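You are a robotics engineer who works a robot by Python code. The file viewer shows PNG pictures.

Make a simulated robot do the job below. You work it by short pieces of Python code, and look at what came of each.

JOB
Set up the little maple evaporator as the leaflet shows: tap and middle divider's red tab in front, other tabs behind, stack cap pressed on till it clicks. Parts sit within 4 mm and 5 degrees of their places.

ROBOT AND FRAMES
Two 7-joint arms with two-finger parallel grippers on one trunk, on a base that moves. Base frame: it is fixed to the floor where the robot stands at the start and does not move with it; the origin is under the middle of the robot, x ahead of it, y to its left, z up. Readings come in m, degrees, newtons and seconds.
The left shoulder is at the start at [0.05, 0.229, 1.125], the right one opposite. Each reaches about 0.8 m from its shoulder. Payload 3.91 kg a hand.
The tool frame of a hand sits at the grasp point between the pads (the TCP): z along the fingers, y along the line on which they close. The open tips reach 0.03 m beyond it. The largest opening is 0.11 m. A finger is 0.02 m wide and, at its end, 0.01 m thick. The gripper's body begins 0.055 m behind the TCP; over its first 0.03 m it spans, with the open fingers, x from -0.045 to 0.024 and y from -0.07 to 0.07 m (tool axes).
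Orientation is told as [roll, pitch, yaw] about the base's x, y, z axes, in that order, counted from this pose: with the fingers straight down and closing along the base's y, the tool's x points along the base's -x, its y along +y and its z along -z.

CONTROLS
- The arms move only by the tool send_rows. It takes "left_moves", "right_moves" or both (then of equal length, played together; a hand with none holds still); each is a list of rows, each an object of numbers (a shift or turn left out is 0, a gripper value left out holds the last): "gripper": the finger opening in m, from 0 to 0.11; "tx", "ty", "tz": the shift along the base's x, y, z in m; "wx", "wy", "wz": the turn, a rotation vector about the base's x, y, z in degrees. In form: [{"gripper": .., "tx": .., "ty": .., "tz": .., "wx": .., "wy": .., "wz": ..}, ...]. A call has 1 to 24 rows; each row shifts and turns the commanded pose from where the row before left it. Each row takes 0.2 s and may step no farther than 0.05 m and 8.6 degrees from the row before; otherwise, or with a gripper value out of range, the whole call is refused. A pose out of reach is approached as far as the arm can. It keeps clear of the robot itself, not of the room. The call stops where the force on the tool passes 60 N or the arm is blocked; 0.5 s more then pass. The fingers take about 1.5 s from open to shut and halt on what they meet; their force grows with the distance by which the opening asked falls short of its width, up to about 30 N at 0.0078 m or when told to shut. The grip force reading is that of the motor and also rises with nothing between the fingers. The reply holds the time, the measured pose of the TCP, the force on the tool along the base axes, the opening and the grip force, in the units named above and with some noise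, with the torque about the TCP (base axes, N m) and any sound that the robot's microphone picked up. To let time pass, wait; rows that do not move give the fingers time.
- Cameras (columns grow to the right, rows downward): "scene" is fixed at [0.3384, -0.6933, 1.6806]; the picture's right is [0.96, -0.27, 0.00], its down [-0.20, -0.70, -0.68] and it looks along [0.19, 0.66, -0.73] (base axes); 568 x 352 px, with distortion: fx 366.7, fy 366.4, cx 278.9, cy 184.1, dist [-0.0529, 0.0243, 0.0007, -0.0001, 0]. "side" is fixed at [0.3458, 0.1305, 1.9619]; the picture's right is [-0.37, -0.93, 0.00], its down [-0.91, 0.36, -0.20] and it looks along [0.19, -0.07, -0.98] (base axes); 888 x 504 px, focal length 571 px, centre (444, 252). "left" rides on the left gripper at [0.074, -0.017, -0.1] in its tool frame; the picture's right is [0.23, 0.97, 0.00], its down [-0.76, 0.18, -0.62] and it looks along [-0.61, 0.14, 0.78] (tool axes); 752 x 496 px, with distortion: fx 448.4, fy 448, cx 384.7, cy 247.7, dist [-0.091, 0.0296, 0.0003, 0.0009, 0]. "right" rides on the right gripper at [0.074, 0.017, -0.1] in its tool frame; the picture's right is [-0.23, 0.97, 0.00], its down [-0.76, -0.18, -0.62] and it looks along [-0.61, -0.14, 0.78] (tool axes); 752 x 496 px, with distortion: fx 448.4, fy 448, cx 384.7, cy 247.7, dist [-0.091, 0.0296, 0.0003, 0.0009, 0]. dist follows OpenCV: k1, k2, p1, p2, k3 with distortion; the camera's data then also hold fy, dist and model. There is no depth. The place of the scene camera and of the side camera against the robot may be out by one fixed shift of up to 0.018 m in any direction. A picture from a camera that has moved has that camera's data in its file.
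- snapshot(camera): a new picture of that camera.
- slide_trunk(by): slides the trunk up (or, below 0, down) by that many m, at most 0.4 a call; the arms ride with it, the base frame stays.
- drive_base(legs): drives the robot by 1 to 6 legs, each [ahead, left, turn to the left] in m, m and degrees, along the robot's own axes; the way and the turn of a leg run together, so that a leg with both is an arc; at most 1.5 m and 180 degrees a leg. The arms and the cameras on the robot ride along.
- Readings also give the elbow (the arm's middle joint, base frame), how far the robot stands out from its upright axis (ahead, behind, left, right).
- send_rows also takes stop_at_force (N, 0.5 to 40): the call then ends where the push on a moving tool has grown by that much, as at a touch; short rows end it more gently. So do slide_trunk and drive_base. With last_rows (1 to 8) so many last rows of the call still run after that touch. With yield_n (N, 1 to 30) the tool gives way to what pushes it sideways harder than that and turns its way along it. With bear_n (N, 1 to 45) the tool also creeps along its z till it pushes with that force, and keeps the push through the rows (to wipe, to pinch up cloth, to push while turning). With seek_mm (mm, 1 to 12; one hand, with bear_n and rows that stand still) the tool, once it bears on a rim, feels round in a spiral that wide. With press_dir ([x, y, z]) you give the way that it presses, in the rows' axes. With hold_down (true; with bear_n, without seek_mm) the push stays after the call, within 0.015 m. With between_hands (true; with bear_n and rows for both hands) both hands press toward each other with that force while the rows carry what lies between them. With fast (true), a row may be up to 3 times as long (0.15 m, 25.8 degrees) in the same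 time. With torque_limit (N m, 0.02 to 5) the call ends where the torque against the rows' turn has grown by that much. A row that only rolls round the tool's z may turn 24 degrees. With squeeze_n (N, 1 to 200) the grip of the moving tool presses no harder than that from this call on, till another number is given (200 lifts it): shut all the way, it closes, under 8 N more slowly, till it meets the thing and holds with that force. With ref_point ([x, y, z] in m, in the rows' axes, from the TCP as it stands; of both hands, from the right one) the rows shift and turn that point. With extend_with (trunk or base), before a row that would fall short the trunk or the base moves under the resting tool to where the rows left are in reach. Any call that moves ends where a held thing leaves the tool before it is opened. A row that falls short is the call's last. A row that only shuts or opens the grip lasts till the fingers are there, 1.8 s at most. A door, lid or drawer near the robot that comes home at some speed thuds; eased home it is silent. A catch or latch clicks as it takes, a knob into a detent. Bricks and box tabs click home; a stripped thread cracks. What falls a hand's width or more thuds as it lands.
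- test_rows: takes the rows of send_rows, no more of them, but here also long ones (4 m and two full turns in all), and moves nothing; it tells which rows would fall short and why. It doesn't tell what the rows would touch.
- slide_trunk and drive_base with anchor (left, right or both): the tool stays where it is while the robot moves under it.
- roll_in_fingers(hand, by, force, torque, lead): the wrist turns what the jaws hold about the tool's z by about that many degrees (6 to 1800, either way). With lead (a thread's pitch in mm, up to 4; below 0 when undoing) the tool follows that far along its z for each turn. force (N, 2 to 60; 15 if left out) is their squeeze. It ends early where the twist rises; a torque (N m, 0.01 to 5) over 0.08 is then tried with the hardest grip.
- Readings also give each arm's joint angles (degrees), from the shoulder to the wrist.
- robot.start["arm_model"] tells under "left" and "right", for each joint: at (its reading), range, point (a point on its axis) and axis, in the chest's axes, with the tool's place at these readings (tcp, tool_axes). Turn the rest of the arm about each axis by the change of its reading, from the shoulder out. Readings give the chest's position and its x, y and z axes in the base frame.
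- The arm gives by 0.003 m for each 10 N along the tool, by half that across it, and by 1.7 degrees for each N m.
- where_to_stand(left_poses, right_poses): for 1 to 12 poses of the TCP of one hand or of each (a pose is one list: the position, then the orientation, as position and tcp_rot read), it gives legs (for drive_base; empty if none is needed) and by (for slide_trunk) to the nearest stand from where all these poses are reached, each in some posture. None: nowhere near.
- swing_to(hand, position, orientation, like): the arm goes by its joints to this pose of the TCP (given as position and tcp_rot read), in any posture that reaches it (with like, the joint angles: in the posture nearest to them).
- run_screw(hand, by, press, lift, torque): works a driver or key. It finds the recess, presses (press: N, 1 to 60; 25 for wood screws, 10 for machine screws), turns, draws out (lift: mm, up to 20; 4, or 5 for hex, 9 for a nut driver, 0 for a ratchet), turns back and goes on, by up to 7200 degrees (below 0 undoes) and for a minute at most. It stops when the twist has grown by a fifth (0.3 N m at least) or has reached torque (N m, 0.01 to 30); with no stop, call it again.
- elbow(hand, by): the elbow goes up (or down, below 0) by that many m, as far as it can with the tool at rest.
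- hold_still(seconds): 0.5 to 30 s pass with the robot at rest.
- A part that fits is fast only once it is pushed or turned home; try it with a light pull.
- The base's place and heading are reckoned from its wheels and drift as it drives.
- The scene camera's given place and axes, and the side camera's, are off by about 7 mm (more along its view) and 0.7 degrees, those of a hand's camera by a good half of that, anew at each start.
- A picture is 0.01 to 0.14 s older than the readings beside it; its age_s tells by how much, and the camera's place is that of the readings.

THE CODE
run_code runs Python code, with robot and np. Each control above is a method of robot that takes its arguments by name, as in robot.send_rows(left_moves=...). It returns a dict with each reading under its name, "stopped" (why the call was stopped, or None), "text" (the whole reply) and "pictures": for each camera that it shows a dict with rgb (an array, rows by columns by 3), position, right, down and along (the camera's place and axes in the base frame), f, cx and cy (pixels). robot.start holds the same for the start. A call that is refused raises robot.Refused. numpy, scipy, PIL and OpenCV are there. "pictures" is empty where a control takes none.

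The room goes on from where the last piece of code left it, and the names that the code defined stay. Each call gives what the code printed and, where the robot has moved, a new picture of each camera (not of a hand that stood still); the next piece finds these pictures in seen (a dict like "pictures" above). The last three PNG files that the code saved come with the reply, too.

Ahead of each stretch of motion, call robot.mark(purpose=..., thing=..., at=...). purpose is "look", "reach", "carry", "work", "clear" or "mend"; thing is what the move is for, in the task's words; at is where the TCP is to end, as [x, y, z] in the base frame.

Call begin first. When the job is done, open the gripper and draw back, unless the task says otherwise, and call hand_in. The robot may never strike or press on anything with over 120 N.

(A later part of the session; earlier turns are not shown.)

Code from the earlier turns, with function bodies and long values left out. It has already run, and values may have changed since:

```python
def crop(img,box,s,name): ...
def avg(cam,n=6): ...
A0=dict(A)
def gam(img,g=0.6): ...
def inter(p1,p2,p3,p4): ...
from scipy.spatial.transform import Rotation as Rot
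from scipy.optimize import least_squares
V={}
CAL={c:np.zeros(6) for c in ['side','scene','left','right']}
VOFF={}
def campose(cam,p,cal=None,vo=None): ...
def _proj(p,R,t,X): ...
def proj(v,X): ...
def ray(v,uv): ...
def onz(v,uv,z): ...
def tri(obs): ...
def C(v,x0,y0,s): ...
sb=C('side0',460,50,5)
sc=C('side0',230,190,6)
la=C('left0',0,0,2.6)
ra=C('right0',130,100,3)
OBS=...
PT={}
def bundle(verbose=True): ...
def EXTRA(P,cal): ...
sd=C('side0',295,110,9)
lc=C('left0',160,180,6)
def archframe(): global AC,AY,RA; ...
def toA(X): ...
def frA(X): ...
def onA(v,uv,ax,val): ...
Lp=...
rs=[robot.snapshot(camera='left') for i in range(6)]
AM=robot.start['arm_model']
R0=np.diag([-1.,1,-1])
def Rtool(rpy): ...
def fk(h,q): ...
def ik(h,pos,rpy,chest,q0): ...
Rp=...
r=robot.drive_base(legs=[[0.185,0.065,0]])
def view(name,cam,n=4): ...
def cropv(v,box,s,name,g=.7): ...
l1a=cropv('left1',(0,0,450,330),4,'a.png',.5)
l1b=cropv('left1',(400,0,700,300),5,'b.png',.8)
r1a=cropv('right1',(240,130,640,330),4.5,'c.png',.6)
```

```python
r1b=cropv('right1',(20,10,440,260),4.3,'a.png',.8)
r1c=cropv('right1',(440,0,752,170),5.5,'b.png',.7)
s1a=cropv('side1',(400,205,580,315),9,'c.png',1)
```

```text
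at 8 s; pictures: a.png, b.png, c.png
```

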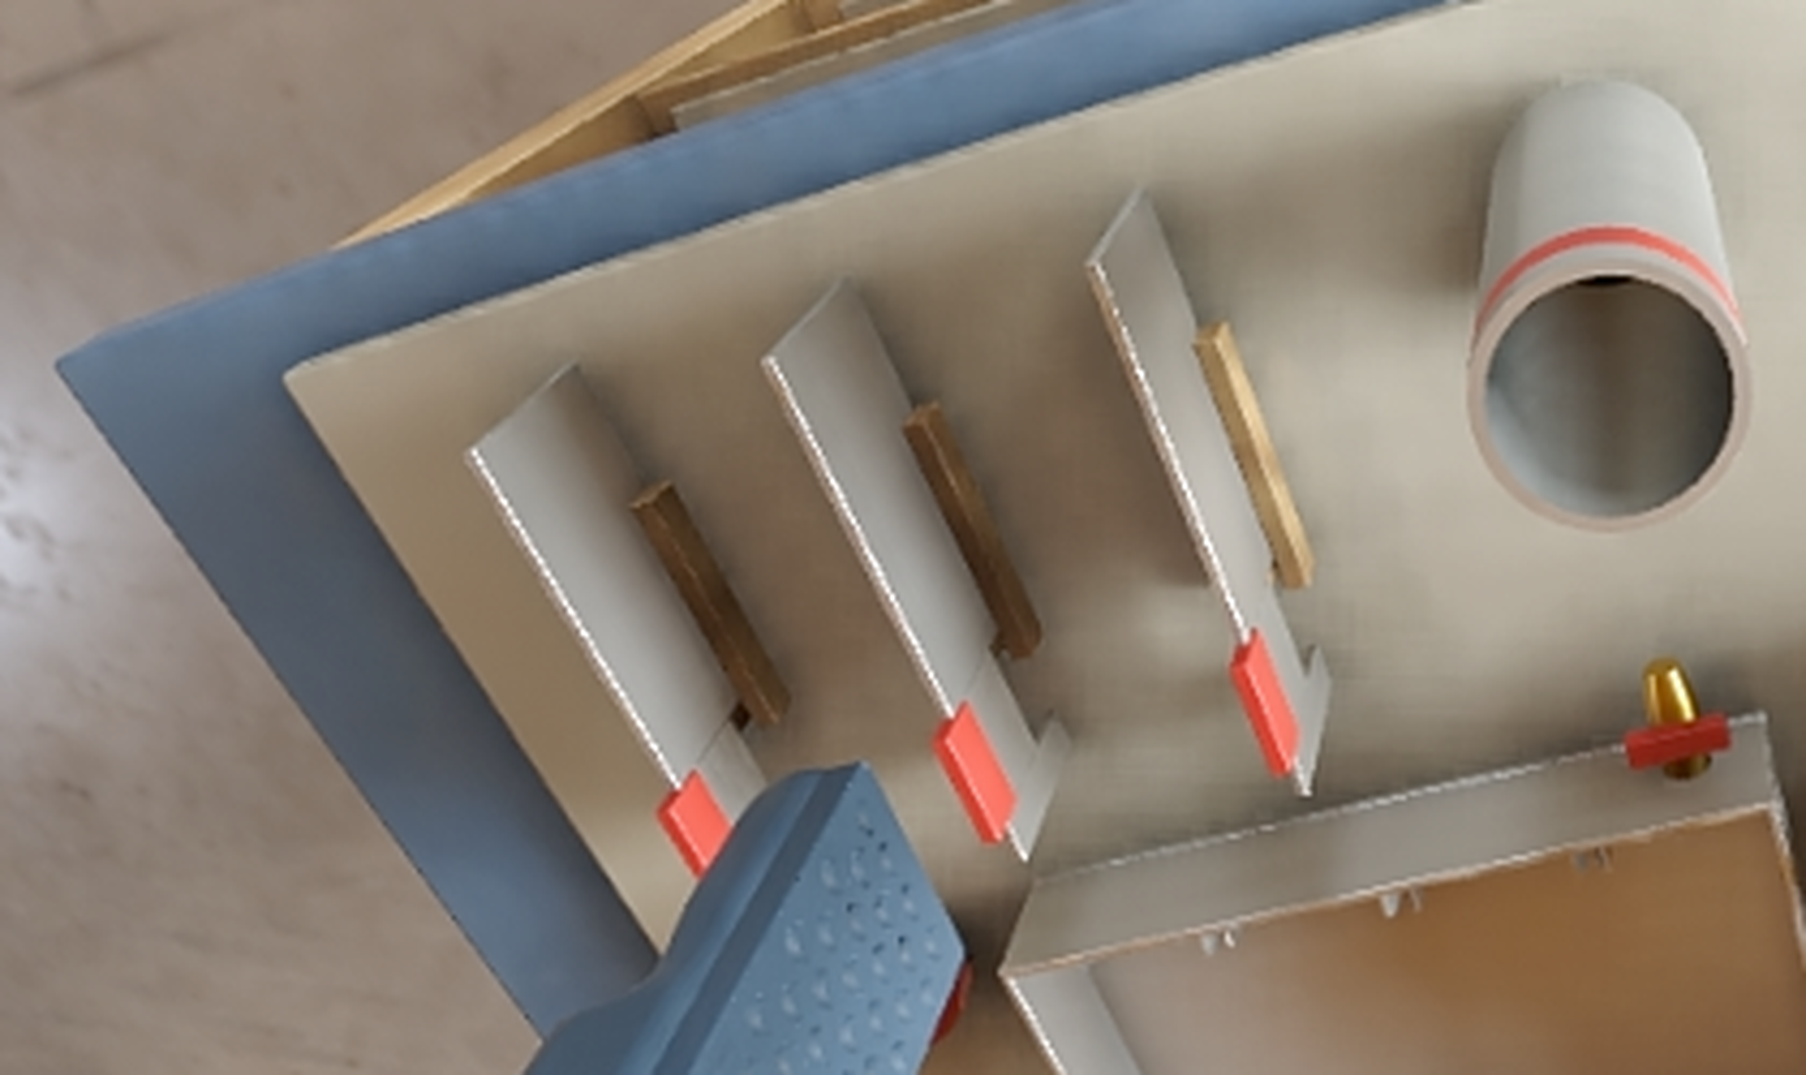

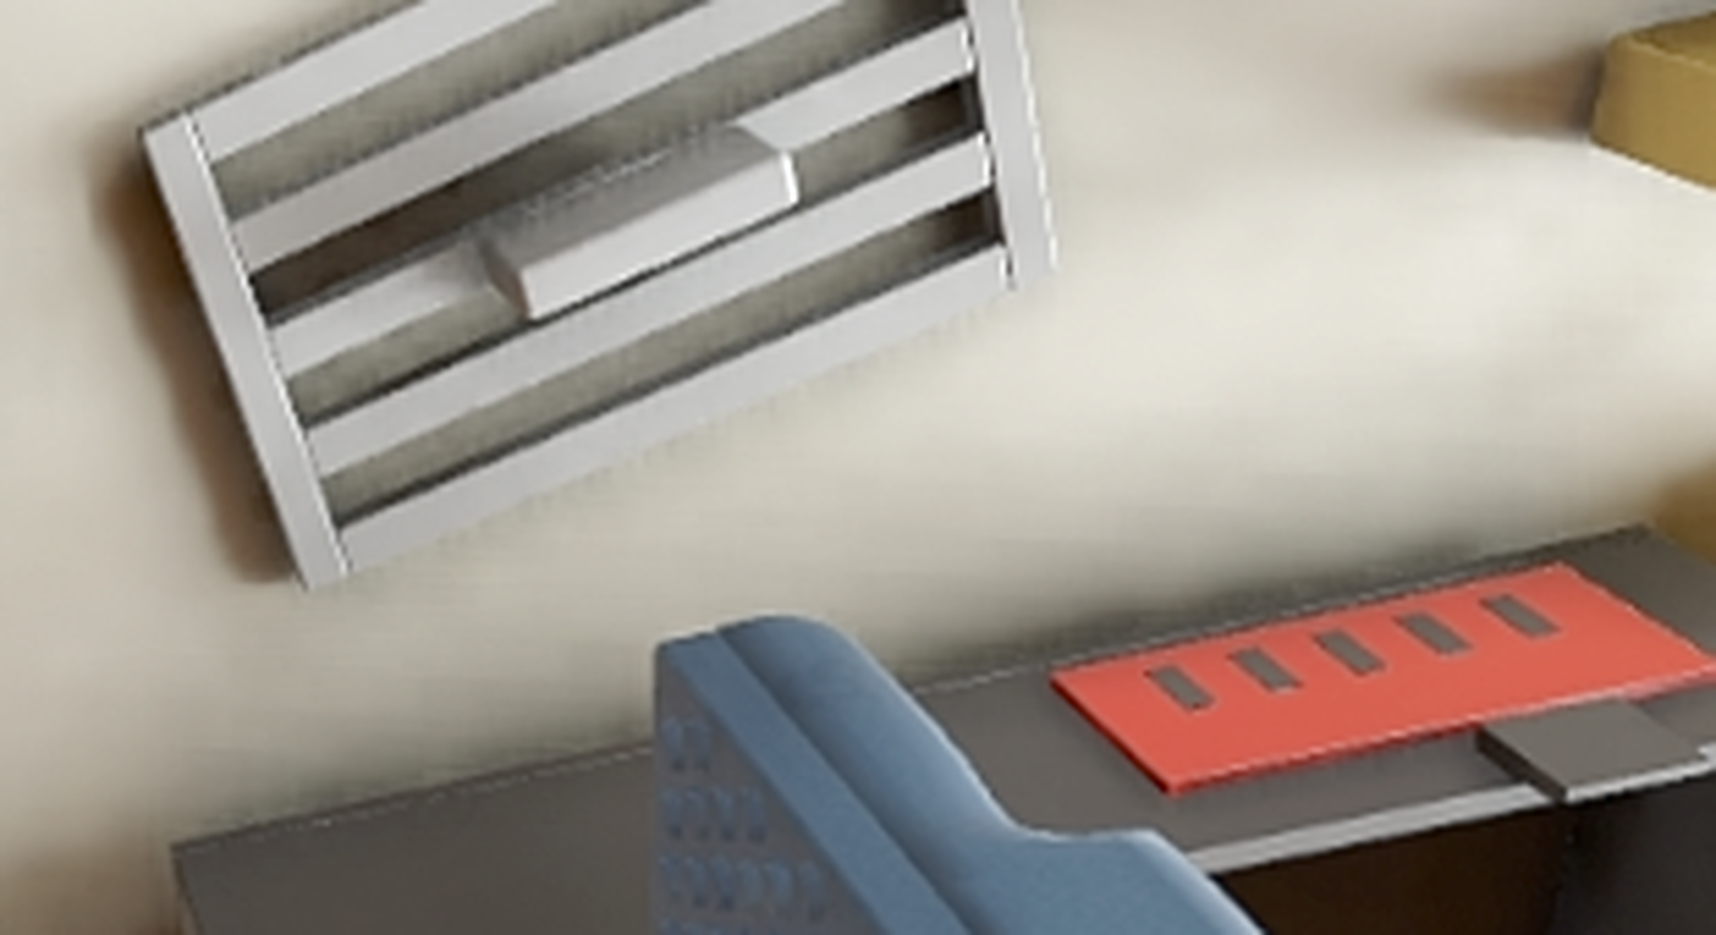

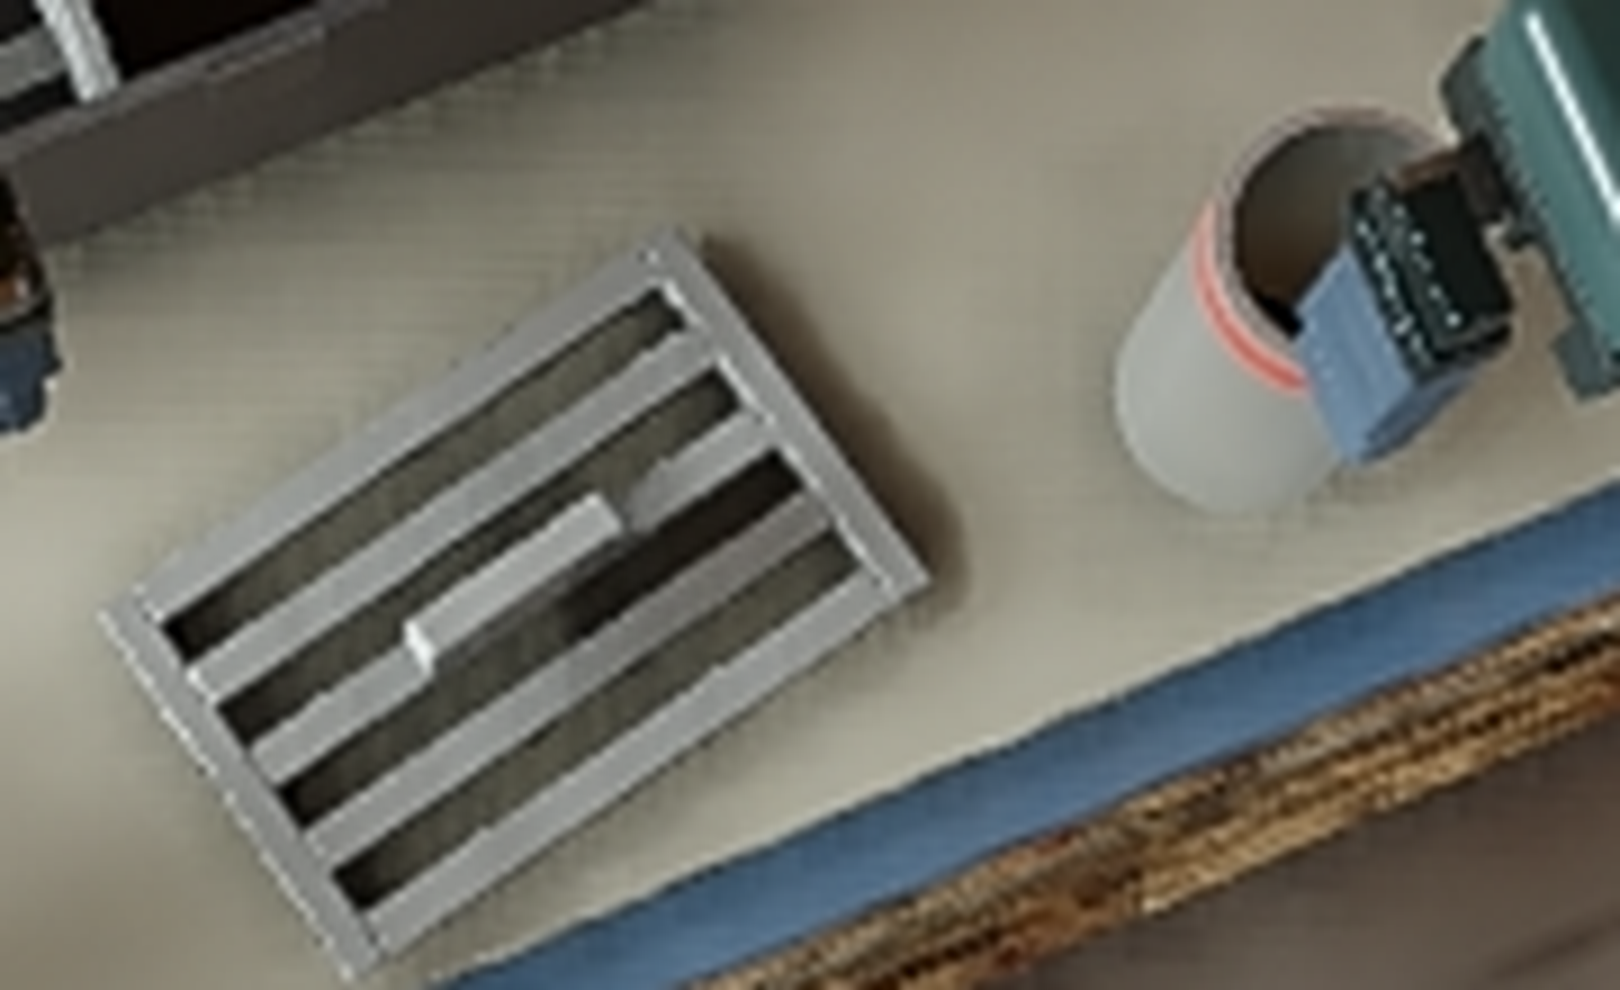

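```python
def add(**k):
    for n,o in k.items():
        OBS.setdefault(n,[]).extend(o if isinstance(o,list) else [o])
add(aFL=l1a(1729,620),aFR=[l1a(241,368),r1a(1098,277)],aBL=l1a(1577,1135),aBR=r1a(1162,736),aFLb=[l1a(1697,463),r1c(1643,524)],aFRb=[l1a(444,241),r1a(1040,106)],
 b1FL=l1b(1265,46),b1BL=l1b(1201,179),b2FL=l1b(1072,361),b2BL=l1b(1015,476),b2FR=l1b(203,133),b2BR=l1b(168,261),b2FRb=l1b(165,52),
 hFL=l1b(610,744),hFR=l1b(326,773),hBL=l1b(585,1309),hBR=l1b(345,1332),
 pFL=[l1a(160,360),r1a(868,297)],pBL=[l1a(298,893),r1a(957,709)],pFR=r1a(56,478),pBR=r1a(258,839),
 pFLb=[l1a(274,290),r1a(858,205),sb(203,659)],
 gBR=[l1a(592,58),r1c(307,592)],gBL=[l1a(1258,36),r1c(1060,272)],gFR=r1c(142,134),gFL=s1a(355,985),
 matFR=r1b(283,378),matBL=[l1b(502,1330),sc(35,105)],
 d1F=r1b(1093,261),d2F=r1b(767,357),d3F=r1b(471,452),d1B=r1b(1306,797),d2B=r1b(1026,862),d1Fb=r1b(1141,189),d2Fb=r1b(845,277),
 gh1=[r1c(521,266),s1a(625,528),la(597,290)],gh2=[r1c(797,203),s1a(403,627),la(728,312)],gh3=[r1c(531,322),s1a(597,489),la(597,312)],gh4=[r1c(786,151),s1a(428,662),la(727,288)],
 door1=[l1a(1180,375),r1c(1054,679),lc(968,208)],door2=[l1a(1606,454),r1c(1564,561),lc(1503,292)],
 v1=[l1a(1246,416),r1c(1181,688),lc(1059,280)],v5=[l1a(1528,467),r1c(1521,616),lc(1409,336)],
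 rBfR=[l1a(1019,790),sd(863,582),lc(752,667)],rBbR=[l1a(1019,823),sd(842,535),lc(752,702)],rBfL=[l1a(1582,880),sd(212,846),lc(1466,765)],rBbL=[l1a(1576,909),sd(193,795),lc(1462,797)])
def rebundle_src():
    pass
FING={'left':[(l1a(905,474),(1,-1)),(l1a(906,690),(-1,-1)),(l1b(772,940),(1,1)),(l1b(659,1158),(-1,1))],
      'right':[(r1b(864,760),(1,-1)),(r1b(967,953),(-1,-1)),(r1c(656,645),(1,1)),(ra(1288,222),(-1,1))]}
# nominal camera in tool frame from the start data
MOUNT={}
for h in ['left','right']:
    p=A0[h];Rc=np.array([p['right'],p['down'],p['along']]).T;Rt=np.array(AM[h]['tool_axes']).T
    Rm=Rt.T@Rc;U,_,Vt=np.linalg.svd(Rm);MOUNT[h]=(U@Vt,Rt.T@(p['position']-np.array(AM[h]['tcp'])-[0,0,1.125]));print(h,MOUNT[h])
def tproj(h,X,cal=None):
    cal=CAL[h] if cal is None else cal;Rm,tm=MOUNT[h]
    return _proj(A0[h],Rm@Rot.from_rotvec(cal[:3]).as_matrix(),tm+Rm@cal[3:],X)
import inspect
def bundle(verbose=True):
    names=[n for n in OBS if len(OBS[n])>=2]; cams=list(CAL)
    hv=sorted({v for n in names for v,_ in OBS[n] if V[v][0] in('left','right')})
    x0=np.r_[np.concatenate([CAL[c] for c in cams]),np.concatenate([VOFF.get(v,np.zeros(6)) for v in hv]),np.concatenate([tri(OBS[n]) for n in names])]
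    byv={}
    for i,n in enumerate(names):
        for v,uv in OBS[n]: byv.setdefault(v,[]).append((i,uv))
    byv={v:(np.array([i for i,_ in l]),np.array([u for _,u in l])) for v,l in byv.items()}
    def unpack(x):
        cal={c:x[6*i:6*i+6] for i,c in enumerate(cams)};o=24
        vo={v:x[o+6*i:o+6*i+6] for i,v in enumerate(hv)};o+=6*len(hv)
        return cal,vo,x[o:].reshape(-1,3)
    def res(x):
        cal,vo,X=unpack(x);r=[]
        for v,(idx,uv) in byv.items():
            cam,p=V[v];R,t=campose(cam,p,cal[cam],vo.get(v));r.append(((_proj(p,R,t,X[idx])-uv)/(0.4 if v in vo else 0.35)).ravel())
        for c in cams:
            s=(np.r_[[np.radians(.5)]*3,[.012]*3] if c in('side','scene') else np.r_[[np.radians(.3)]*3,[.0025]*3]);r.append(cal[c]/s)
        for v in hv:
            if v in('left0','right0'): r.append(vo[v]/np.r_[np.radians([.04,.04,.2]),.003,.003,.0003])
            else: r.append(vo[v]/np.r_[[np.radians(.04)]*3,[.0003]*3])
        r.append((vo['left0']-vo['right0'])[2:5]/[np.radians(.05),.001,.0005])
        r.append(EXTRA(dict(zip(names,X)),cal))
        return np.concatenate(r)
    s=least_squares(res,x0,loss='soft_l1',f_scale=2,x_scale='jac',max_nfev=40)
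    cal,vo,X=unpack(s.x);CAL.update(cal);VOFF.update(vo);PT.update(zip(names,X))
    for c in cams: print(c,np.degrees(CAL[c][:3]).round(2),(CAL[c][3:]*1000).round(1))
    for c in hv: print(' ',c,np.degrees(VOFF[c][:3]).round(2),(VOFF[c][3:]*1000).round(1))
    for n in names:
        if verbose is True or (verbose and any(n.startswith(k) for k in verbose)): print(n,PT[n],[round(float(np.linalg.norm(proj(v,PT[n])[0]-uv)),1) for v,uv in OBS[n]])
bundle();archframe()
for h in FING:
    for (v,uv),(sx,sy) in FING[h]: print(h,uv,tproj(h,[sx*.01,sy*.055,.03])[0]-uv)
def dims():
  for a,b in [('b1FR','b1FL'),('b2FR','b2FL'),('b2BR','b2BL'),('b2FR','b2BR'),('aFL','aBL'),('aFL','aFR'),('pFL','pFR'),('pFL','pBL'),('gFL','gFR'),('gFL','gBL'),('hFL','hFR'),('hFL','hBL'),('d1F','d1B'),('d2F','d2B'),('d3F','d3B')]:
    d=PT[b]-PT[a];print(a,b,round(np.linalg.norm(d),4),round(np.degrees(np.arctan2(d[1],d[0])),2))
dims()
```

```text
left (array([[ 0.2282, -0.7608, -0.6076],
       [ 0.9736,  0.1778,  0.1429],
       [-0.0007, -0.6242,  0.7813]]), array([ 0.0737, -0.017 , -0.1003]))
right (array([[-0.2245, -0.7622, -0.6071],
       [ 0.9745, -0.1754, -0.1401],
       [ 0.0003, -0.6231,  0.7822]]), array([ 0.0728,  0.016 , -0.0991]))
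side [ 0.26 -0.03 -0.01] [10.6  5.5  7.7]
scene [-0.59  0.06  0.16] [ -1.6   7.2 -23.5]
left [ 0.19 -0.1   0.17] [-0.9  1.4 -0.4]
right [-0.05  0.08 -0.39] [ 1.6 -1.3  0.3]
  left0 [ 0.01  0.02 -0.23] [-1.7 -1.1  0.1]
  left1 [-0.01 -0.02  0.  ] [ 0.1  0.  -0.1]
  right0 [-0.   -0.02 -0.23] [-0.9 -1.1  0.1]
  right1 [-0.    0.02  0.01] [-0.1  0.  -0.1]
matFL [0.4275 0.3761 0.8711] [0.4, 0.6, 0.2]
tabFL [0.4063 0.4433 0.8618] [0.3, 0.5, 0.4]
matFR [ 0.4498 -0.4787  0.8711] [0.0, 0.7, 0.5]
matBR [ 0.8082 -0.4702  0.8712] [0.0, 0.0]
b1FR [0.4664 0.2201 0.9408] [0.2, 0.2, 0.2]
b1BR [0.4857 0.2208 0.9407] [0.3, 0.1, 0.2]
b1FL [0.4624 0.368  0.9408] [0.4, 0.4, 0.2, 0.1]
b1BL [0.4822 0.3686 0.9407] [0.3, 0.6, 0.6, 0.2]
b1FRb [0.4665 0.2205 0.8712] [0.2, 0.0]
b2FR [0.5135 0.2151 0.9407] [0.2, 0.2, 0.3, 0.3]
b2BR [0.533  0.2152 0.9406] [0.4, 0.2, 0.4, 0.3]
b2FL [0.5127 0.3627 0.9408] [0.7, 0.4, 0.4]
b2BL [0.5326 0.3633 0.9407] [0.3, 0.4, 0.1]
b2FRb [0.5144 0.2155 0.8712] [0.6, 0.1, 0.2, 0.3]
aFL [0.6062 0.2326 0.9693] [1.4, 0.4, 0.4, 0.2]
aBL [0.7541 0.2358 0.9692] [0.2, 0.6, 0.1]
aFR [ 0.6142 -0.0664  0.9692] [0.5, 0.2, 0.1, 0.1]
aBR [ 0.762  -0.0624  0.9693] [0.4, 0.4, 0.2]
aFLb [0.6057 0.2319 0.886 ] [0.2, 0.5, 0.1, 0.3]
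aFRb [ 0.6135 -0.0665  0.8869] [0.3, 0.3, 0.3, 0.3, 0.2]
hFL [0.6018 0.323  0.9242] [0.4, 0.2, 0.2, 0.2]
hFR [0.6196 0.2732 0.9243] [0.2, 0.2, 0.3]
hBL [0.7319 0.3727 0.9244] [0.8, 0.6, 0.4]
hBR [0.7503 0.3229 0.9243] [0.4, 0.4, 0.3]
gFR [ 0.475  -0.0543  0.8764] [0.4, 0.3, 1.7, 0.6, 0.3]
gBR [ 0.5683 -0.0328  0.8767] [1.1, 0.3, 0.1, 0.4, 0.3]
gBL [0.5347 0.1133 0.8766] [1.0, 0.3, 0.2, 1.5, 0.2, 0.5]
gFL [0.4408 0.0916 0.8765] [0.2, 0.2, 0.6, 0.2]
d1F [ 0.4625 -0.2402  0.9305] [0.3, 0.5, 0.1, 0.3]
d2F [ 0.4646 -0.3203  0.9304] [0.3, 0.2, 0.0, 0.5]
d3F [ 0.467  -0.4     0.9304] [0.2, 0.3, 0.0]
d1B [ 0.6044 -0.2364  0.9304] [0.2, 0.1, 0.0]
d2B [ 0.6064 -0.316   0.9303] [0.2, 0.3, 0.3]
d3B [ 0.6081 -0.3965  0.9304] [0.1, 0.1]
d1Fb [ 0.4624 -0.2405  0.8712] [0.4, 0.1, 0.2, 0.3]
d2Fb [ 0.4649 -0.3204  0.8712] [0.6, 0.4, 0.7, 0.4]
pFL [ 0.6401 -0.1182  0.9192] [0.3, 0.4, 0.4, 0.3]
pFR [ 0.6466 -0.3436  0.9193] [0.1, 0.2, 0.1]
pBL [ 0.7893 -0.115   0.9192] [0.8, 0.8, 0.8, 0.8]
pBR [ 0.7953 -0.3395  0.9193] [0.4, 0.3, 0.2]
pFLb [ 0.6391 -0.1175  0.8737] [0.4, 0.2, 0.7]
matBL [0.7867 0.3878 0.8661] [0.0, 0.0]
gh1 [0.5055 0.0058 0.9025] [0.4, 0.5, 0.4]
gh2 [0.5039 0.054  0.9034] [0.2, 0.9, 0.3]
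gh3 [0.5147 0.0067 0.9034] [0.4, 0.5, 0.8]
gh4 [0.4952 0.0525 0.9019] [0.3, 0.6, 0.4]
door1 [0.6053 0.1077 0.9014] [0.3, 1.1, 0.8]
door2 [0.6032 0.2079 0.8993] [0.2, 0.1, 0.4]
v1 [0.6052 0.1254 0.9174] [0.1, 0.1, 0.1]
v5 [0.6032 0.1892 0.9178] [0.0, 0.1, 0.1]
rBfR [0.7207 0.0794 0.9104] [0.3, 0.6, 0.1]
rBbR [0.7326 0.0798 0.9086] [0.6, 0.7, 0.2]
rBfL [0.7173 0.2293 0.909 ] [0.2, 0.2, 0.1]
rBbL [0.7289 0.2306 0.907 ] [0.5, 1.1, 0.7]
arch [0.6841 0.0849 0.9692] 1.528923046408579
left [226.25 118.5 ] [-5.38   -1.2485]
left [226.5 172.5] [-6.3983  0.4407]
left [554.4 188. ] [-3.9756 -1.7876]
left [531.8 231.6] [-5.2084  0.4482]
right [220.9302 186.7442] [-4.7958  3.5996]
right [244.8837 231.6279] [-4.7103  4.9051]
right [559.2727 117.2727] [-7.3901  5.5343]
right [559.3333 174.    ] [-7.4305  5.054 ]
b1FR b1FL 0.148 91.57
b2FR b2FL 0.1476 90.28
b2BR b2BL 0.148 90.15
b2FR b2BR 0.0195 0.34
aFL aBL 0.148 1.26
aFL aFR 0.299 -88.46
pFL pFR 0.2254 -88.35
pFL pBL 0.1492 1.25
gFL gFR 0.1499 -76.78
gFL gBL 0.0964 13.0
hFL hFR 0.0529 -70.3
hFL hBL 0.1393 20.9
d1F d1B 0.1419 1.54
d2F d2B 0.1419 1.73
d3F d3B 0.1411 1.39
at 8 s; pictures: none, as the robot has not moved
```

```python
for h in ['left','right']:
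    for rr in [robot.start,r]:
        p=rr['pictures'][h];Rt=Rtool(rr[h+'_tcp_rot']);Rc=np.array([p['right'],p['down'],p['along']]).T
        print(h,Rt.T@(p['position']-np.array(rr[h+'_position'])),(Rt.T@Rc).T.ravel(), 'fk',np.array(rr['chest axes']).T@fk(h,rr[h+'_joint angles'])[0]+rr['chest position'],rr[h+'_position'],p['position'])
    print(V[h+'1'][1]['position'])
```

```text
left [ 0.0739 -0.0175 -0.101 ] [ 0.2287  0.9735  0.001  -0.7602  0.1793 -0.6244 -0.608   0.1421  0.781 ] fk [0.3934 0.1321 1.2049] [0.3953, 0.1326, 1.2043] [0.3214 0.1149 1.3053]
Traceback (most recent call last):
  File "code14", line 4, in <module>
    p=rr['pictures'][h];Rt=Rtool(rr[h+'_tcp_rot']);Rc=np.array([p['right'],p['down'],p['along']]).T
      ~~~~~~~~~~~~~~^^^
KeyError: 'left'
at 8 s; pictures: none, as the robot has not moved
```

```python
print(r['pictures'].keys())
for h in ['left','right']:
    for rr,p in [(robot.start,robot.start['pictures'][h]),(r,V[h+'1'][1]),(r,seen.get(h,V[h+'1'][1]))]:
        Rt=Rtool(rr[h+'_tcp_rot']);Rc=np.array([p['right'],p['down'],p['along']]).T
        print(h,Rt.T@(p['position']-np.array(rr[h+'_position'])),(Rt.T@Rc).T.ravel(), 'fk',np.array(rr['chest axes']).T@fk(h,rr[h+'_joint angles'])[0]+rr['chest position'],rr[h+'_position'],p['position'])
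```

```text
dict_keys([])
left [ 0.0739 -0.0175 -0.101 ] [ 0.2287  0.9735  0.001  -0.7602  0.1793 -0.6244 -0.608   0.1421  0.781 ] fk [0.3934 0.1321 1.2049] [0.3953, 0.1326, 1.2043] [0.3214 0.1149 1.3053]
left [ 0.0736 -0.0168 -0.0999] [ 0.2256  0.9742  0.0014 -0.7613  0.1771 -0.6238 -0.6081  0.1396  0.7815] fk [0.5221 0.1753 1.2046] [0.522, 0.1742, 1.2051] [0.4484 0.1574 1.305 ]
left [ 0.0736 -0.0168 -0.0999] [ 0.2256  0.9742  0.0014 -0.7613  0.1771 -0.6238 -0.6081  0.1396  0.7815] fk [0.5221 0.1753 1.2046] [0.522, 0.1742, 1.2051] [0.4484 0.1574 1.305 ]
right [ 0.0739  0.0159 -0.0988] [-0.2247  0.9744  0.0006 -0.761  -0.175  -0.6248 -0.6087 -0.1409  0.7808] fk [ 0.3066 -0.1699  1.1574] [0.3093, -0.1704, 1.1572] [ 0.2356 -0.1547  1.2562]
right [ 0.072   0.0153 -0.0994] [-0.229   0.9734 -0.     -0.7606 -0.179  -0.624  -0.6075 -0.1429  0.7814] fk [ 0.4345 -0.1265  1.257 ] [0.4343, -0.127, 1.2571] [ 0.3624 -0.1116  1.3565]
right [ 0.072   0.0153 -0.0994] [-0.229   0.9734 -0.     -0.7606 -0.179  -0.624  -0.6075 -0.1429  0.7814] fk [ 0.4345 -0.1265  1.257 ] [0.4343, -0.127, 1.2571] [ 0.3624 -0.1116  1.3565]
at 8 s; pictures: none, as the robot has not moved
```

```python
from scipy.spatial.transform import Slerp
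def orth(M):
    U,_,Vt=np.linalg.svd(M);return U@Vt
MOUNT={'left':(orth(np.array([[0.227,0.9739,0.0],[-0.761,0.1774,-0.624],[-0.6077,0.1417,0.7814]]).T),np.array([0.074,-0.017,-0.1])),
       'right':(orth(np.array([[-0.227,0.9739,0.0],[-0.761,-0.1774,-0.624],[-0.6077,-0.1417,0.7814]]).T),np.array([0.074,0.017,-0.1]))}
def rpy_of(R): return Rot.from_matrix(R@R0).as_euler('xyz',degrees=True)
def cam_tcp(h,p):
    Rm,tm=MOUNT[h];Rt=orth(np.array([p['right'],p['down'],p['along']]).T)@Rm.T
    return np.array(p['position'])-Rt@tm,Rt
CMD={};LAST=r;TCP={}
def fuse(h,p,rr,name):
    p1,R1=cam_tcp(h,p);p2=np.array(rr[h+'_position']);R2=Rtool(rr[h+'_tcp_rot'])
    pos=(p1+p2)/2;R=orth(R1+R2);Rm,tm=MOUNT[h];Rc=R@Rm
    p=dict(p);p.update(position=pos+R@tm,right=Rc[:,0],down=Rc[:,1],along=Rc[:,2]);V[name]=(h,p);TCP[name]=(pos,R)
    print(name,'cam',p1,rpy_of(R1).round(2),'read',p2,rr[h+'_tcp_rot'])
for h in ['left','right']:
    fuse(h,A0[h],robot.start,h+'0');fuse(h,V[h+'1'][1],r,h+'1');CMD[h]=[TCP[h+'1'][0].copy(),TCP[h+'1'][1].copy(),0.11]
def hview(name,h,n=4): fuse(h,avg(h,n),LAST,name)
def plan(h,wps,v=0.04,w=7.5,blend=0.03,n=None):
    # wps: (pos, rpy or matrix or None, grip or None); rounded corners, eased ends
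    P=[CMD[h][0]];Rs=[CMD[h][1]];G=[CMD[h][2]]
    for p,o,g in wps:
        P.append(np.array(p,float));Rs.append(Rs[-1] if o is None else (np.array(o) if np.ndim(o)==2 else Rtool(o)));G.append(G[-1] if g is None else g)
    P=np.array(P);RR=Rot.from_matrix(np.array(Rs))
    L=np.array([max(np.linalg.norm(P[i+1]-P[i])/v,np.degrees((RR[i+1]*RR[i].inv()).magnitude())/w,1e-3) for i in range(len(P)-1)])
    S=np.r_[0,np.cumsum(L)];T=S[-1]
    if n is None: n=max(2,int(np.ceil(T+2.2)))
    prof=np.minimum(1,np.minimum(np.arange(n)+.7,n-np.arange(n)-.3)/2.5);s=np.r_[0,np.cumsum(prof)]/prof.sum()*T;s=np.clip(s,0,T)
    sl=Slerp(S,RR);out=[]
    for x in s:
        b=min(blend/v,x,T-x);xs=np.clip(x+np.linspace(-b,b,15),0,T)
        out.append((np.array([np.interp(xs,S,P[:,k]).mean() for k in range(3)]),sl(xs).mean(),float(np.interp(x,S,G))))
    rows=[]
    for a,b in zip(out,out[1:]):
        d=b[0]-a[0];wv=np.degrees((b[1]*a[1].inv()).as_rotvec());row=dict(zip(['tx','ty','tz','wx','wy','wz'],map(float,np.r_[d,wv])))
        if abs(b[2]-a[2])>1e-6: row['gripper']=float(np.clip(b[2],0,.11))
        rows.append(row)
    return rows
def show(r,hs):
    for h in hs: print(h,'t',r['clock'],r[h+'_position'],r[h+'_tcp_rot'],'cmd',CMD[h][0],rpy_of(CMD[h][1]).round(2),'\n   F',r[h+'_wrist_force'],'M',r[h+'_moment'],'gap',r[h+'_finger_gap'],r[h+'_finger_force'],'q',r[h+'_joint angles'])
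    ex=[l for l in r['text'].split('\n') if not l.startswith(tuple(['clock','trunk','robot x','stands','chest']+[a+'_'+b+':' for a in('left','right') for b in('position','tcp_rot','wrist_force','moment','finger_gap','finger_force','joint angles','elbow')]))]
    if ex: print('   ',ex)
def send(rows,**k):
    global LAST
    r=robot.send_rows(**{h+'_moves':x for h,x in rows.items()},**k);LAST=r
    for h,x in rows.items():
        for row in x:
            CMD[h][0]=CMD[h][0]+[row.get(a,0) for a in('tx','ty','tz')]
            CMD[h][1]=Rot.from_rotvec(np.radians([row.get(a,0) for a in('wx','wy','wz')])).as_matrix()@CMD[h][1]
            if 'gripper' in row: CMD[h][2]=row['gripper']
        if r['stopped'] or 'bear_n' in k or 'yield_n' in k:
            CMD[h][0]=np.array(r[h+'_position']);CMD[h][1]=Rtool(r[h+'_tcp_rot'])
    show(r,rows);return r
def test(rows):
    t=robot.test_rows(**{h+'_moves':x for h,x in rows.items()});return t
def go(h,wps,v=0.04,w=7.5,blend=0.03,n=None,**k):
    return send({h:plan(h,wps,v,w,blend,n)},**k)
rows=plan('left',[([0.523,0.282,1.05],[0,0,90.2],0.036),([0.523,0.282,0.995],None,None)])
t=test({'left':rows});print(len(rows),t)
```

```text
left0 cam [0.3954 0.1321 1.2054] [ 0.05 -0.04  0.1 ] read [0.3953 0.1326 1.2043] [0.1, 0.0, 0.0]
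left1 cam [0.5225 0.1742 1.205 ] [ 0.02 -0.   -0.19] read [0.522  0.1742 1.2051] [0.1, 0.0, -0.1]
right0 cam [ 0.3095 -0.1714  1.1561] [0.05 0.05 0.14] read [ 0.3093 -0.1704  1.1572] [0.1, 0.1, 0.0]
right1 cam [ 0.4363 -0.1288  1.2565] [ 0.1  -0.   -0.32] read [ 0.4343 -0.127   1.2571] [0.1, 0.0, -0.2]
16 {'stopped': None, 'text': 'every row is in reach', 'every row is in reach': '', 'pictures': {}}
at 8 s; pictures: scene, side
```

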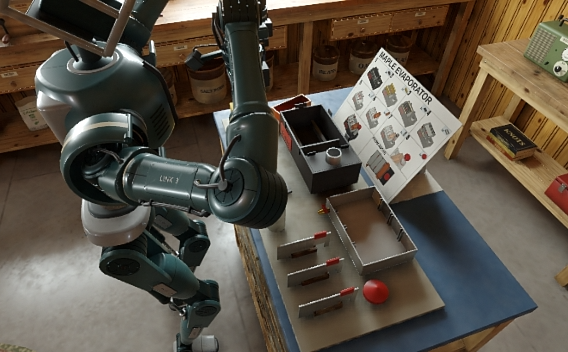

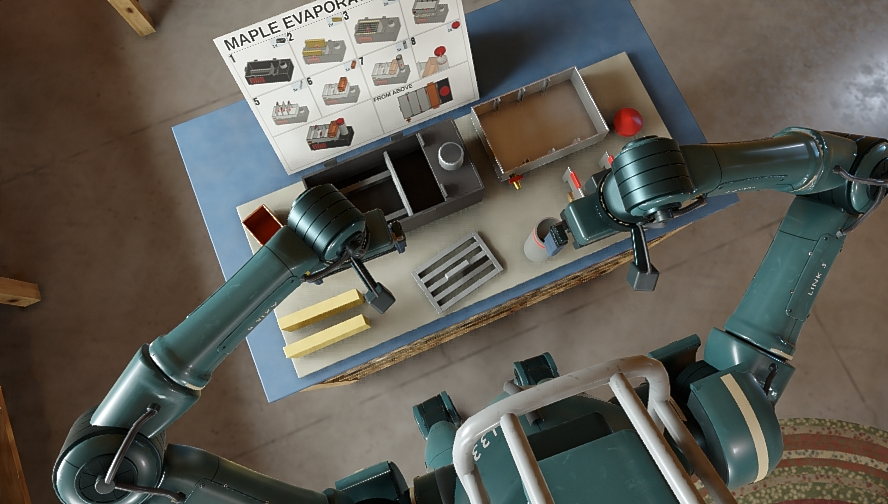

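```python
robot.mark(purpose='reach',thing='first fire brick',at=[0.523,0.282,0.964])
r=go('left',[([0.523,0.282,1.05],[0,0,90.2],0.036),([0.523,0.282,1.005],None,None)])
hview('left2','left')
l2=cropv('left2',(150,0,650,340),3.5,'a.png',.9)
for n in ['b1FL','b1BL','b2FL','b2BL','hFL','hFR','matFL','tabFL']: print(n,(proj('left2',PT[n])[0]-[150,0])*3.5)
```

```text
left t 11.6 [0.5239, 0.2834, 1.0048] [0.3, -0.1, 90.2] cmd [0.523 0.282 1.005] [ 0.   0.  90.2] 
   F [-0.5, 0.4, 0.2] M [0.01, 0.0, -0.03] gap 0.0366 0.1 q [113.2, 54.6, -124.3, 117.9, -84.7, 71.0, -31.3]
    ["left joints allow a turn about the tool's z of: [140.0, -200.0]", 'stops so far: 1']
left2 cam [0.5242 0.2841 1.0039] [ 0.19 -0.07 90.17] read [0.5239 0.2834 1.0048] [0.3, -0.1, 90.2]
b1FL [1097.055  1074.7988]
b1BL [ 970.0306 1056.9708]
b2FL [777.5193 996.1595]
b2BL [640.1383 975.6791]
hFL [177.9272 579.3732]
hFR [ 15.0621 163.7107]
matFL [1203.3872  868.2496]
tabFL [1171.1693 1085.896 ]
at 12 s; pictures: scene, left, side, a.png
```

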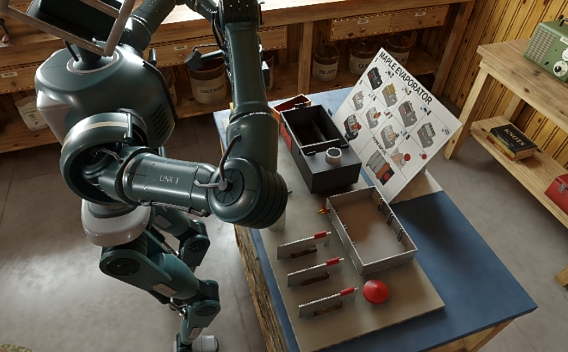

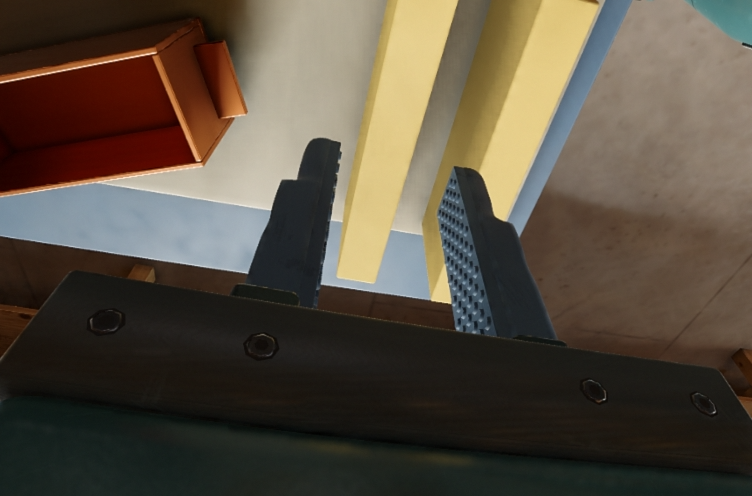

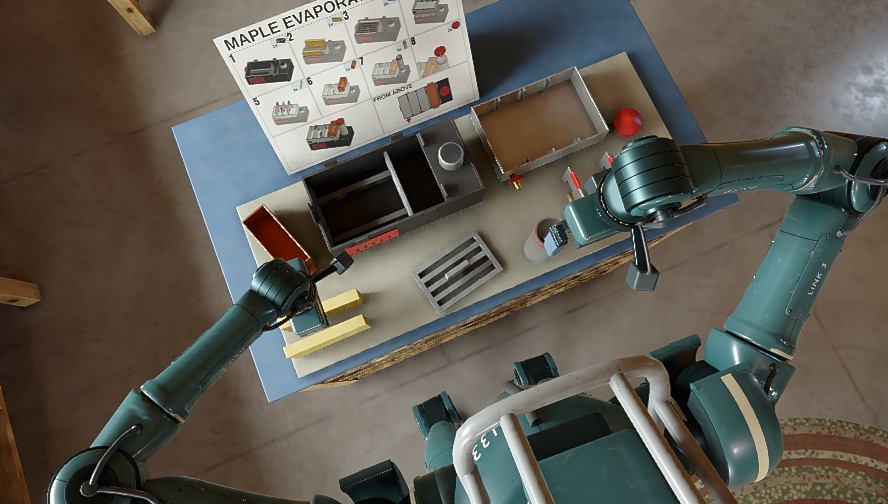

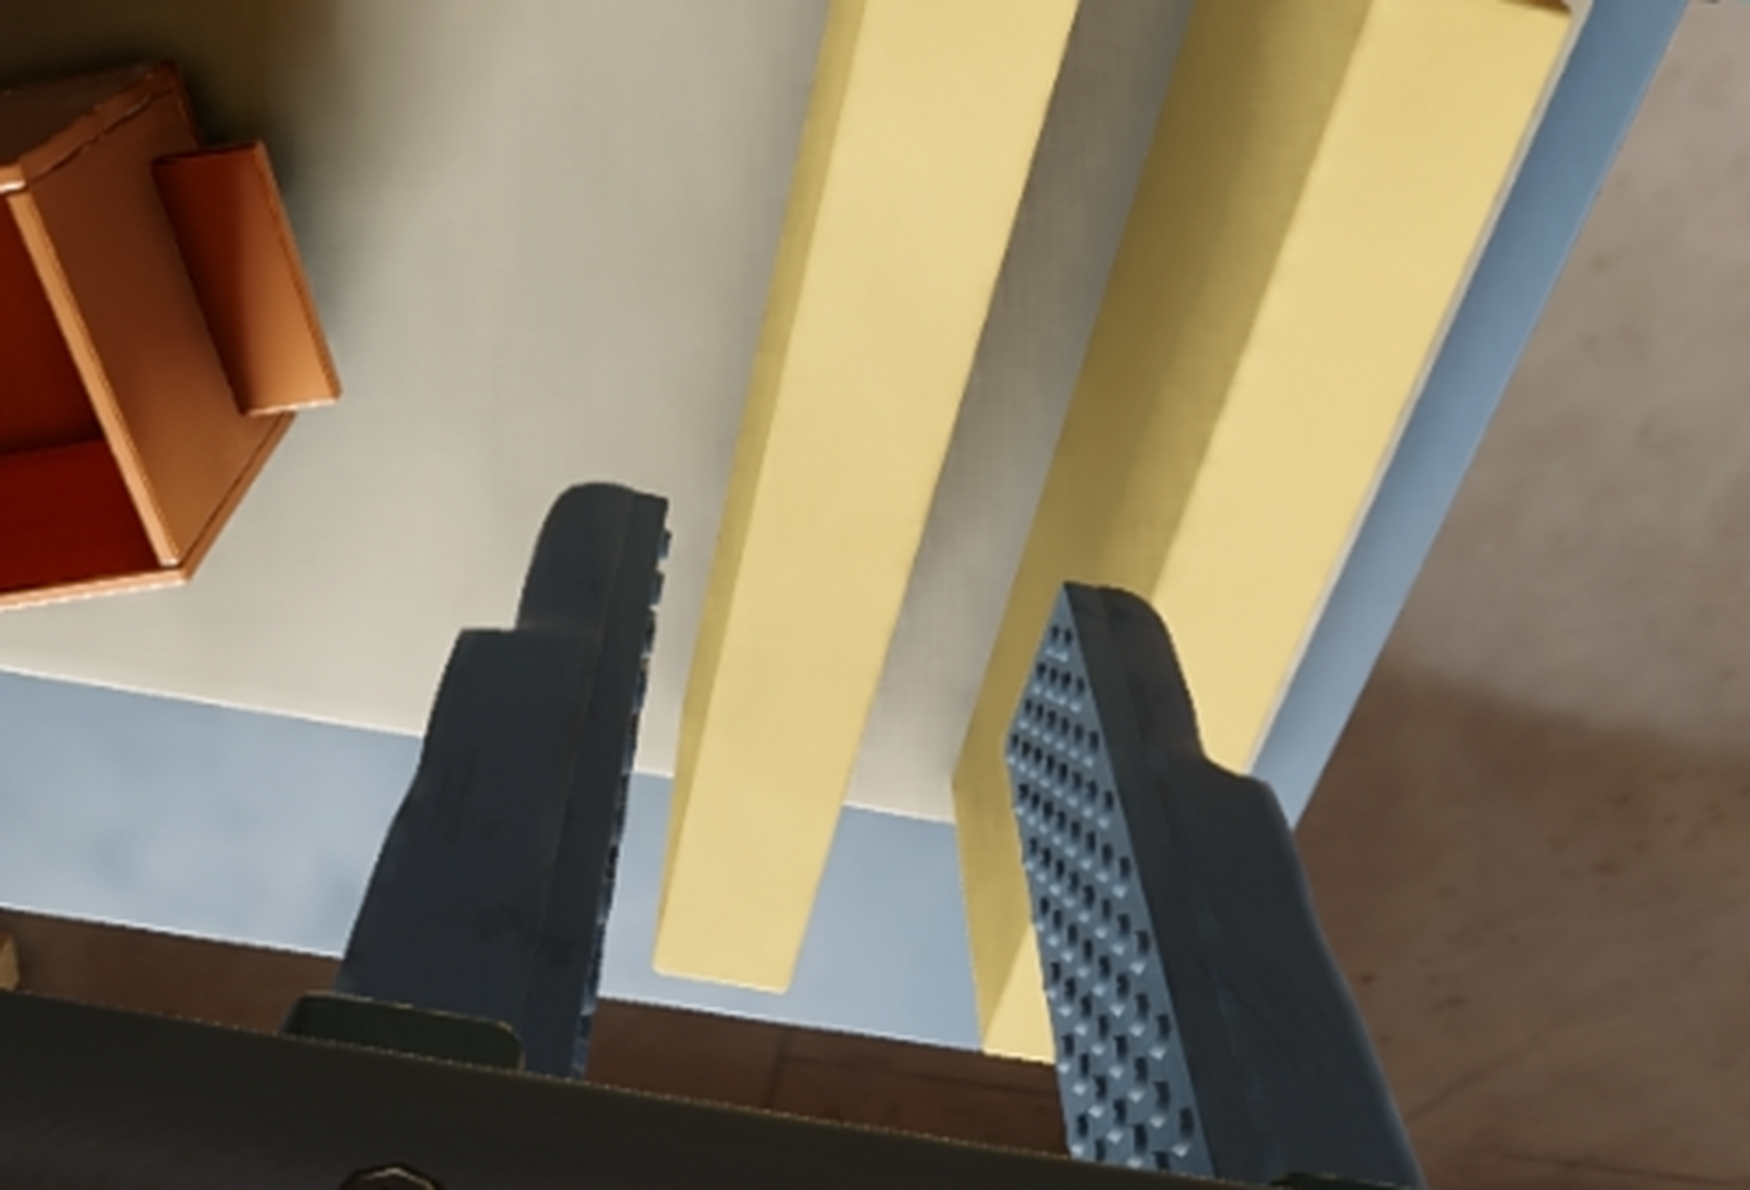

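```python
add(b2FL=l2(789,995),b2BL=l2(652,974),b1BL=l2(982,1055),hFL=l2(189,581),hFR=l2(21,167),b1FR=l2(1570,10))
FG={h:[(uv,np.array([sx*.01,sy*.055,.03])) for (v,uv),(sx,sy) in FING[h]] for h in FING}
FG['left']+=[(l2(669,498)[1],np.array([.01,-.0183,.03])),(l2(1064,580)[1],np.array([.01,.0183,.03])),(l2(1003,748)[1],np.array([-.01,.0183,.03]))]
FLAT=[['matFL','matFR','matBR','b1FRb','b2FRb','d1Fb','d2Fb'],['aFL','aBL','aFR','aBR'],['pFL','pFR','pBL','pBR'],['gFL','gFR','gBL','gBR'],['hFL','hFR','hBL','hBR'],['b1FR','b1BR','b1FL','b1BL','b2FR','b2BR','b2FL','b2BL'],['d1F','d2F','d3F','d1B','d2B','d3B']]
def EXTRA(P,cal):
    r=[]
    for g in FLAT:
        z=np.array([P[n][2] for n in g]);r+=list((z-z.mean())/.0003)
    for h in FG: r+=list(((tproj(h,np.array([x for _,x in FG[h]]),cal[h])-np.array([u for u,_ in FG[h]]))/0.8).ravel())
    return np.array(r)
def bundle(verbose=True):
    names=[n for n in OBS if len(OBS[n])>=2]; cams=list(CAL)
    hv=sorted({v for n in names for v,_ in OBS[n] if V[v][0] in('left','right')})
    x0=np.r_[np.concatenate([CAL[c] for c in cams]),np.concatenate([VOFF.get(v,np.zeros(6)) for v in hv]),np.concatenate([PT[n] if n in PT else tri(OBS[n]) for n in names])]
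    byv={}
    for i,n in enumerate(names):
        for v,uv in OBS[n]: byv.setdefault(v,[]).append((i,uv))
    byv={v:(np.array([i for i,_ in l]),np.array([u for _,u in l])) for v,l in byv.items()}
    def unpack(x):
        cal={c:x[6*i:6*i+6] for i,c in enumerate(cams)};o=24
        vo={v:x[o+6*i:o+6*i+6] for i,v in enumerate(hv)};o+=6*len(hv)
        return cal,vo,x[o:].reshape(-1,3)
    def res(x):
        cal,vo,X=unpack(x);r=[]
        for v,(idx,uv) in byv.items():
            cam,p=V[v];R,t=campose(cam,p,cal[cam],vo.get(v));r.append(((_proj(p,R,t,X[idx])-uv)/(0.45 if v in vo else 0.35)).ravel())
        for c in cams:
            s=(np.r_[[np.radians(.5)]*3,[.012]*3] if c in('side','scene') else np.r_[[np.radians(.3)]*3,[.0025]*3]);r.append(cal[c]/s)
        for v in hv:
            if v in('left0','right0'): r.append(vo[v]/np.r_[np.radians([.06,.06,.2]),.003,.003,.0005])
            else: r.append(vo[v]/np.r_[[np.radians(.06)]*3,[.0005]*3])
        r.append((vo['left0']-vo['right0'])[2:5]/[np.radians(.08),.001,.0007])
        r.append(EXTRA(dict(zip(names,X)),cal))
        return np.concatenate(r)
    s=least_squares(res,x0,loss='soft_l1',f_scale=2,x_scale='jac',max_nfev=30)
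    cal,vo,X=unpack(s.x);CAL.update(cal);VOFF.update(vo);PT.update(zip(names,X))
    for c in cams: print(c,np.degrees(CAL[c][:3]).round(2),(CAL[c][3:]*1000).round(1))
    for c in hv: print(' ',c,np.degrees(VOFF[c][:3]).round(2),(VOFF[c][3:]*1000).round(1))
    for n in names:
        if verbose is True or (verbose and any(n.startswith(k) for k in verbose)): print(n,PT[n],[round(float(np.linalg.norm(proj(v,PT[n])[0]-uv)),1) for v,uv in OBS[n]])
bundle(['a','b']);archframe()
for h in FG: print(h,(tproj(h,np.array([x for _,x in FG[h]]))-np.array([u for u,_ in FG[h]])).round(1).tolist())
def cen(k): return np.mean([PT[k+s] for s in('FL','FR','BL','BR')],0)
print(cen('b2'),cen('b1'));dims()
```

```text
side [ 0.28 -0.2  -0.14] [14.3  4.5  6.8]
scene [-0.51 -0.01  0.01] [  1.2   9.4 -24.4]
left [ 0.07 -0.04  0.15] [-2.7  1.1 -0.8]
right [-0.07  0.22 -0.41] [-1.3  0.5  2.7]
  left0 [-0.    0.02 -0.06] [-1.6 -1.5  0.3]
  left1 [ 0.   -0.03  0.06] [ 0.2  0.3 -0.1]
  left2 [-0.03  0.01 -0.06] [ 0.  -0.4 -0.2]
  right0 [ 0.   -0.   -0.06] [-1.5 -1.2 -0.1]
  right1 [0.01 0.01 0.03] [-0.1  0.2  0.1]
b1FR [0.4672 0.219  0.9405] [0.3, 0.3, 0.1, 0.2]
b1BR [0.4863 0.2199 0.9405] [0.3, 0.1, 0.3]
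b1FL [0.4624 0.3674 0.9406] [0.4, 0.4, 0.3, 0.1]
b1BL [0.4822 0.368  0.9406] [0.3, 0.6, 0.6, 0.2, 0.2]
b1FRb [0.4672 0.2197 0.8706] [0.2, 0.1]
b2FR [0.514  0.2143 0.9406] [0.2, 0.3, 0.3, 0.3]
b2BR [0.5336 0.2145 0.9405] [0.4, 0.2, 0.4, 0.3]
b2FL [0.5128 0.3622 0.9407] [0.7, 0.4, 0.4, 0.1]
b2BL [0.5327 0.3628 0.9406] [0.3, 0.5, 0.3, 0.1]
b2FRb [0.5152 0.2148 0.8706] [0.5, 0.1, 0.3, 0.4]
aFL [0.6069 0.232  0.9691] [1.4, 0.4, 0.5, 0.3]
aBL [0.7553 0.2357 0.9691] [0.2, 0.7, 0.2]
aFR [ 0.6156 -0.0673  0.9691] [0.5, 0.2, 0.2, 0.1]
aBR [ 0.7636 -0.0629  0.9691] [0.3, 0.4, 0.2]
aFLb [0.6065 0.2315 0.8859] [0.2, 0.5, 0.1, 0.4]
aFRb [ 0.615  -0.0673  0.8865] [0.3, 0.3, 0.3, 0.4, 0.3]
arch [0.6854 0.0844 0.9691] 1.6247528085686724
left [[0.5, -0.0], [-0.9, 1.4], [0.6, -0.8], [-0.8, 1.2], [2.2, -0.5], [-0.5, -0.8], [-0.8, 0.3]]
right [[0.2, -0.8], [0.1, 1.0], [-0.0, -0.0], [-0.6, 0.1]]
[0.5233 0.2885 0.9406] [0.4745 0.2936 0.9406]
b1FR b1FL 0.1484 91.83
b2FR b2FL 0.1479 90.45
b2BR b2BL 0.1483 90.34
b2FR b2BR 0.0196 0.56
aFL aBL 0.1484 1.44
aFL aFR 0.2994 -88.34
pFL pFR 0.2255 -88.2
pFL pBL 0.1494 1.4
gFL gFR 0.15 -76.64
gFL gBL 0.0965 13.17
hFL hFR 0.0528 -69.62
hFL hBL 0.1398 21.02
d1F d1B 0.1421 1.73
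d2F d2B 0.1419 1.89
d3F d3B 0.1412 1.53
at 12 s; pictures: none, as the robot has not moved
```

```python
def sync(h,name):
    p,R=TCP[name];vo=VOFF.get(name,np.zeros(6));Rv=Rot.from_rotvec(vo[:3]).as_matrix();c=V[name][1]['position']
    CMD[h][0]=c+vo[3:]+Rv@(p-c);CMD[h][1]=Rv@R;print('sync',CMD[h][0],rpy_of(CMD[h][1]).round(2))
sync('left','left2')
rows=plan('left',[([0.5233,0.2815,0.9636],[0,0,90.4],0.030)],v=0.02)+[{'gripper':0.0}]
r=send({'left':rows})
hview('left3','left')
l3=cropv('left3',(150,0,650,340),3.5,'a.png',.9)
```

```text
sync [0.5242 0.2833 1.0041] [ 0.26 -0.06 90.13]
left t 13.4 [0.5224, 0.2813, 0.9647] [-0.3, 0.1, 90.7] cmd [0.5233 0.2815 0.9636] [ 0.   0.  90.4] 
   F [0.0, 0.6, 0.4] M [0.02, 0.0, -0.03] gap 0.0197 30.2 q [108.0, 53.5, -125.9, 117.5, -90.3, 66.3, -28.5]
    ["left joints allow a turn about the tool's z of: [140.0, -200.0]", 'stops so far: 1']
left3 cam [0.523  0.2824 0.9657] [-0.18  0.1  90.66] read [0.5224 0.2813 0.9647] [-0.3, 0.1, 90.7]
at 13 s; pictures: scene, left, side, a.png
```

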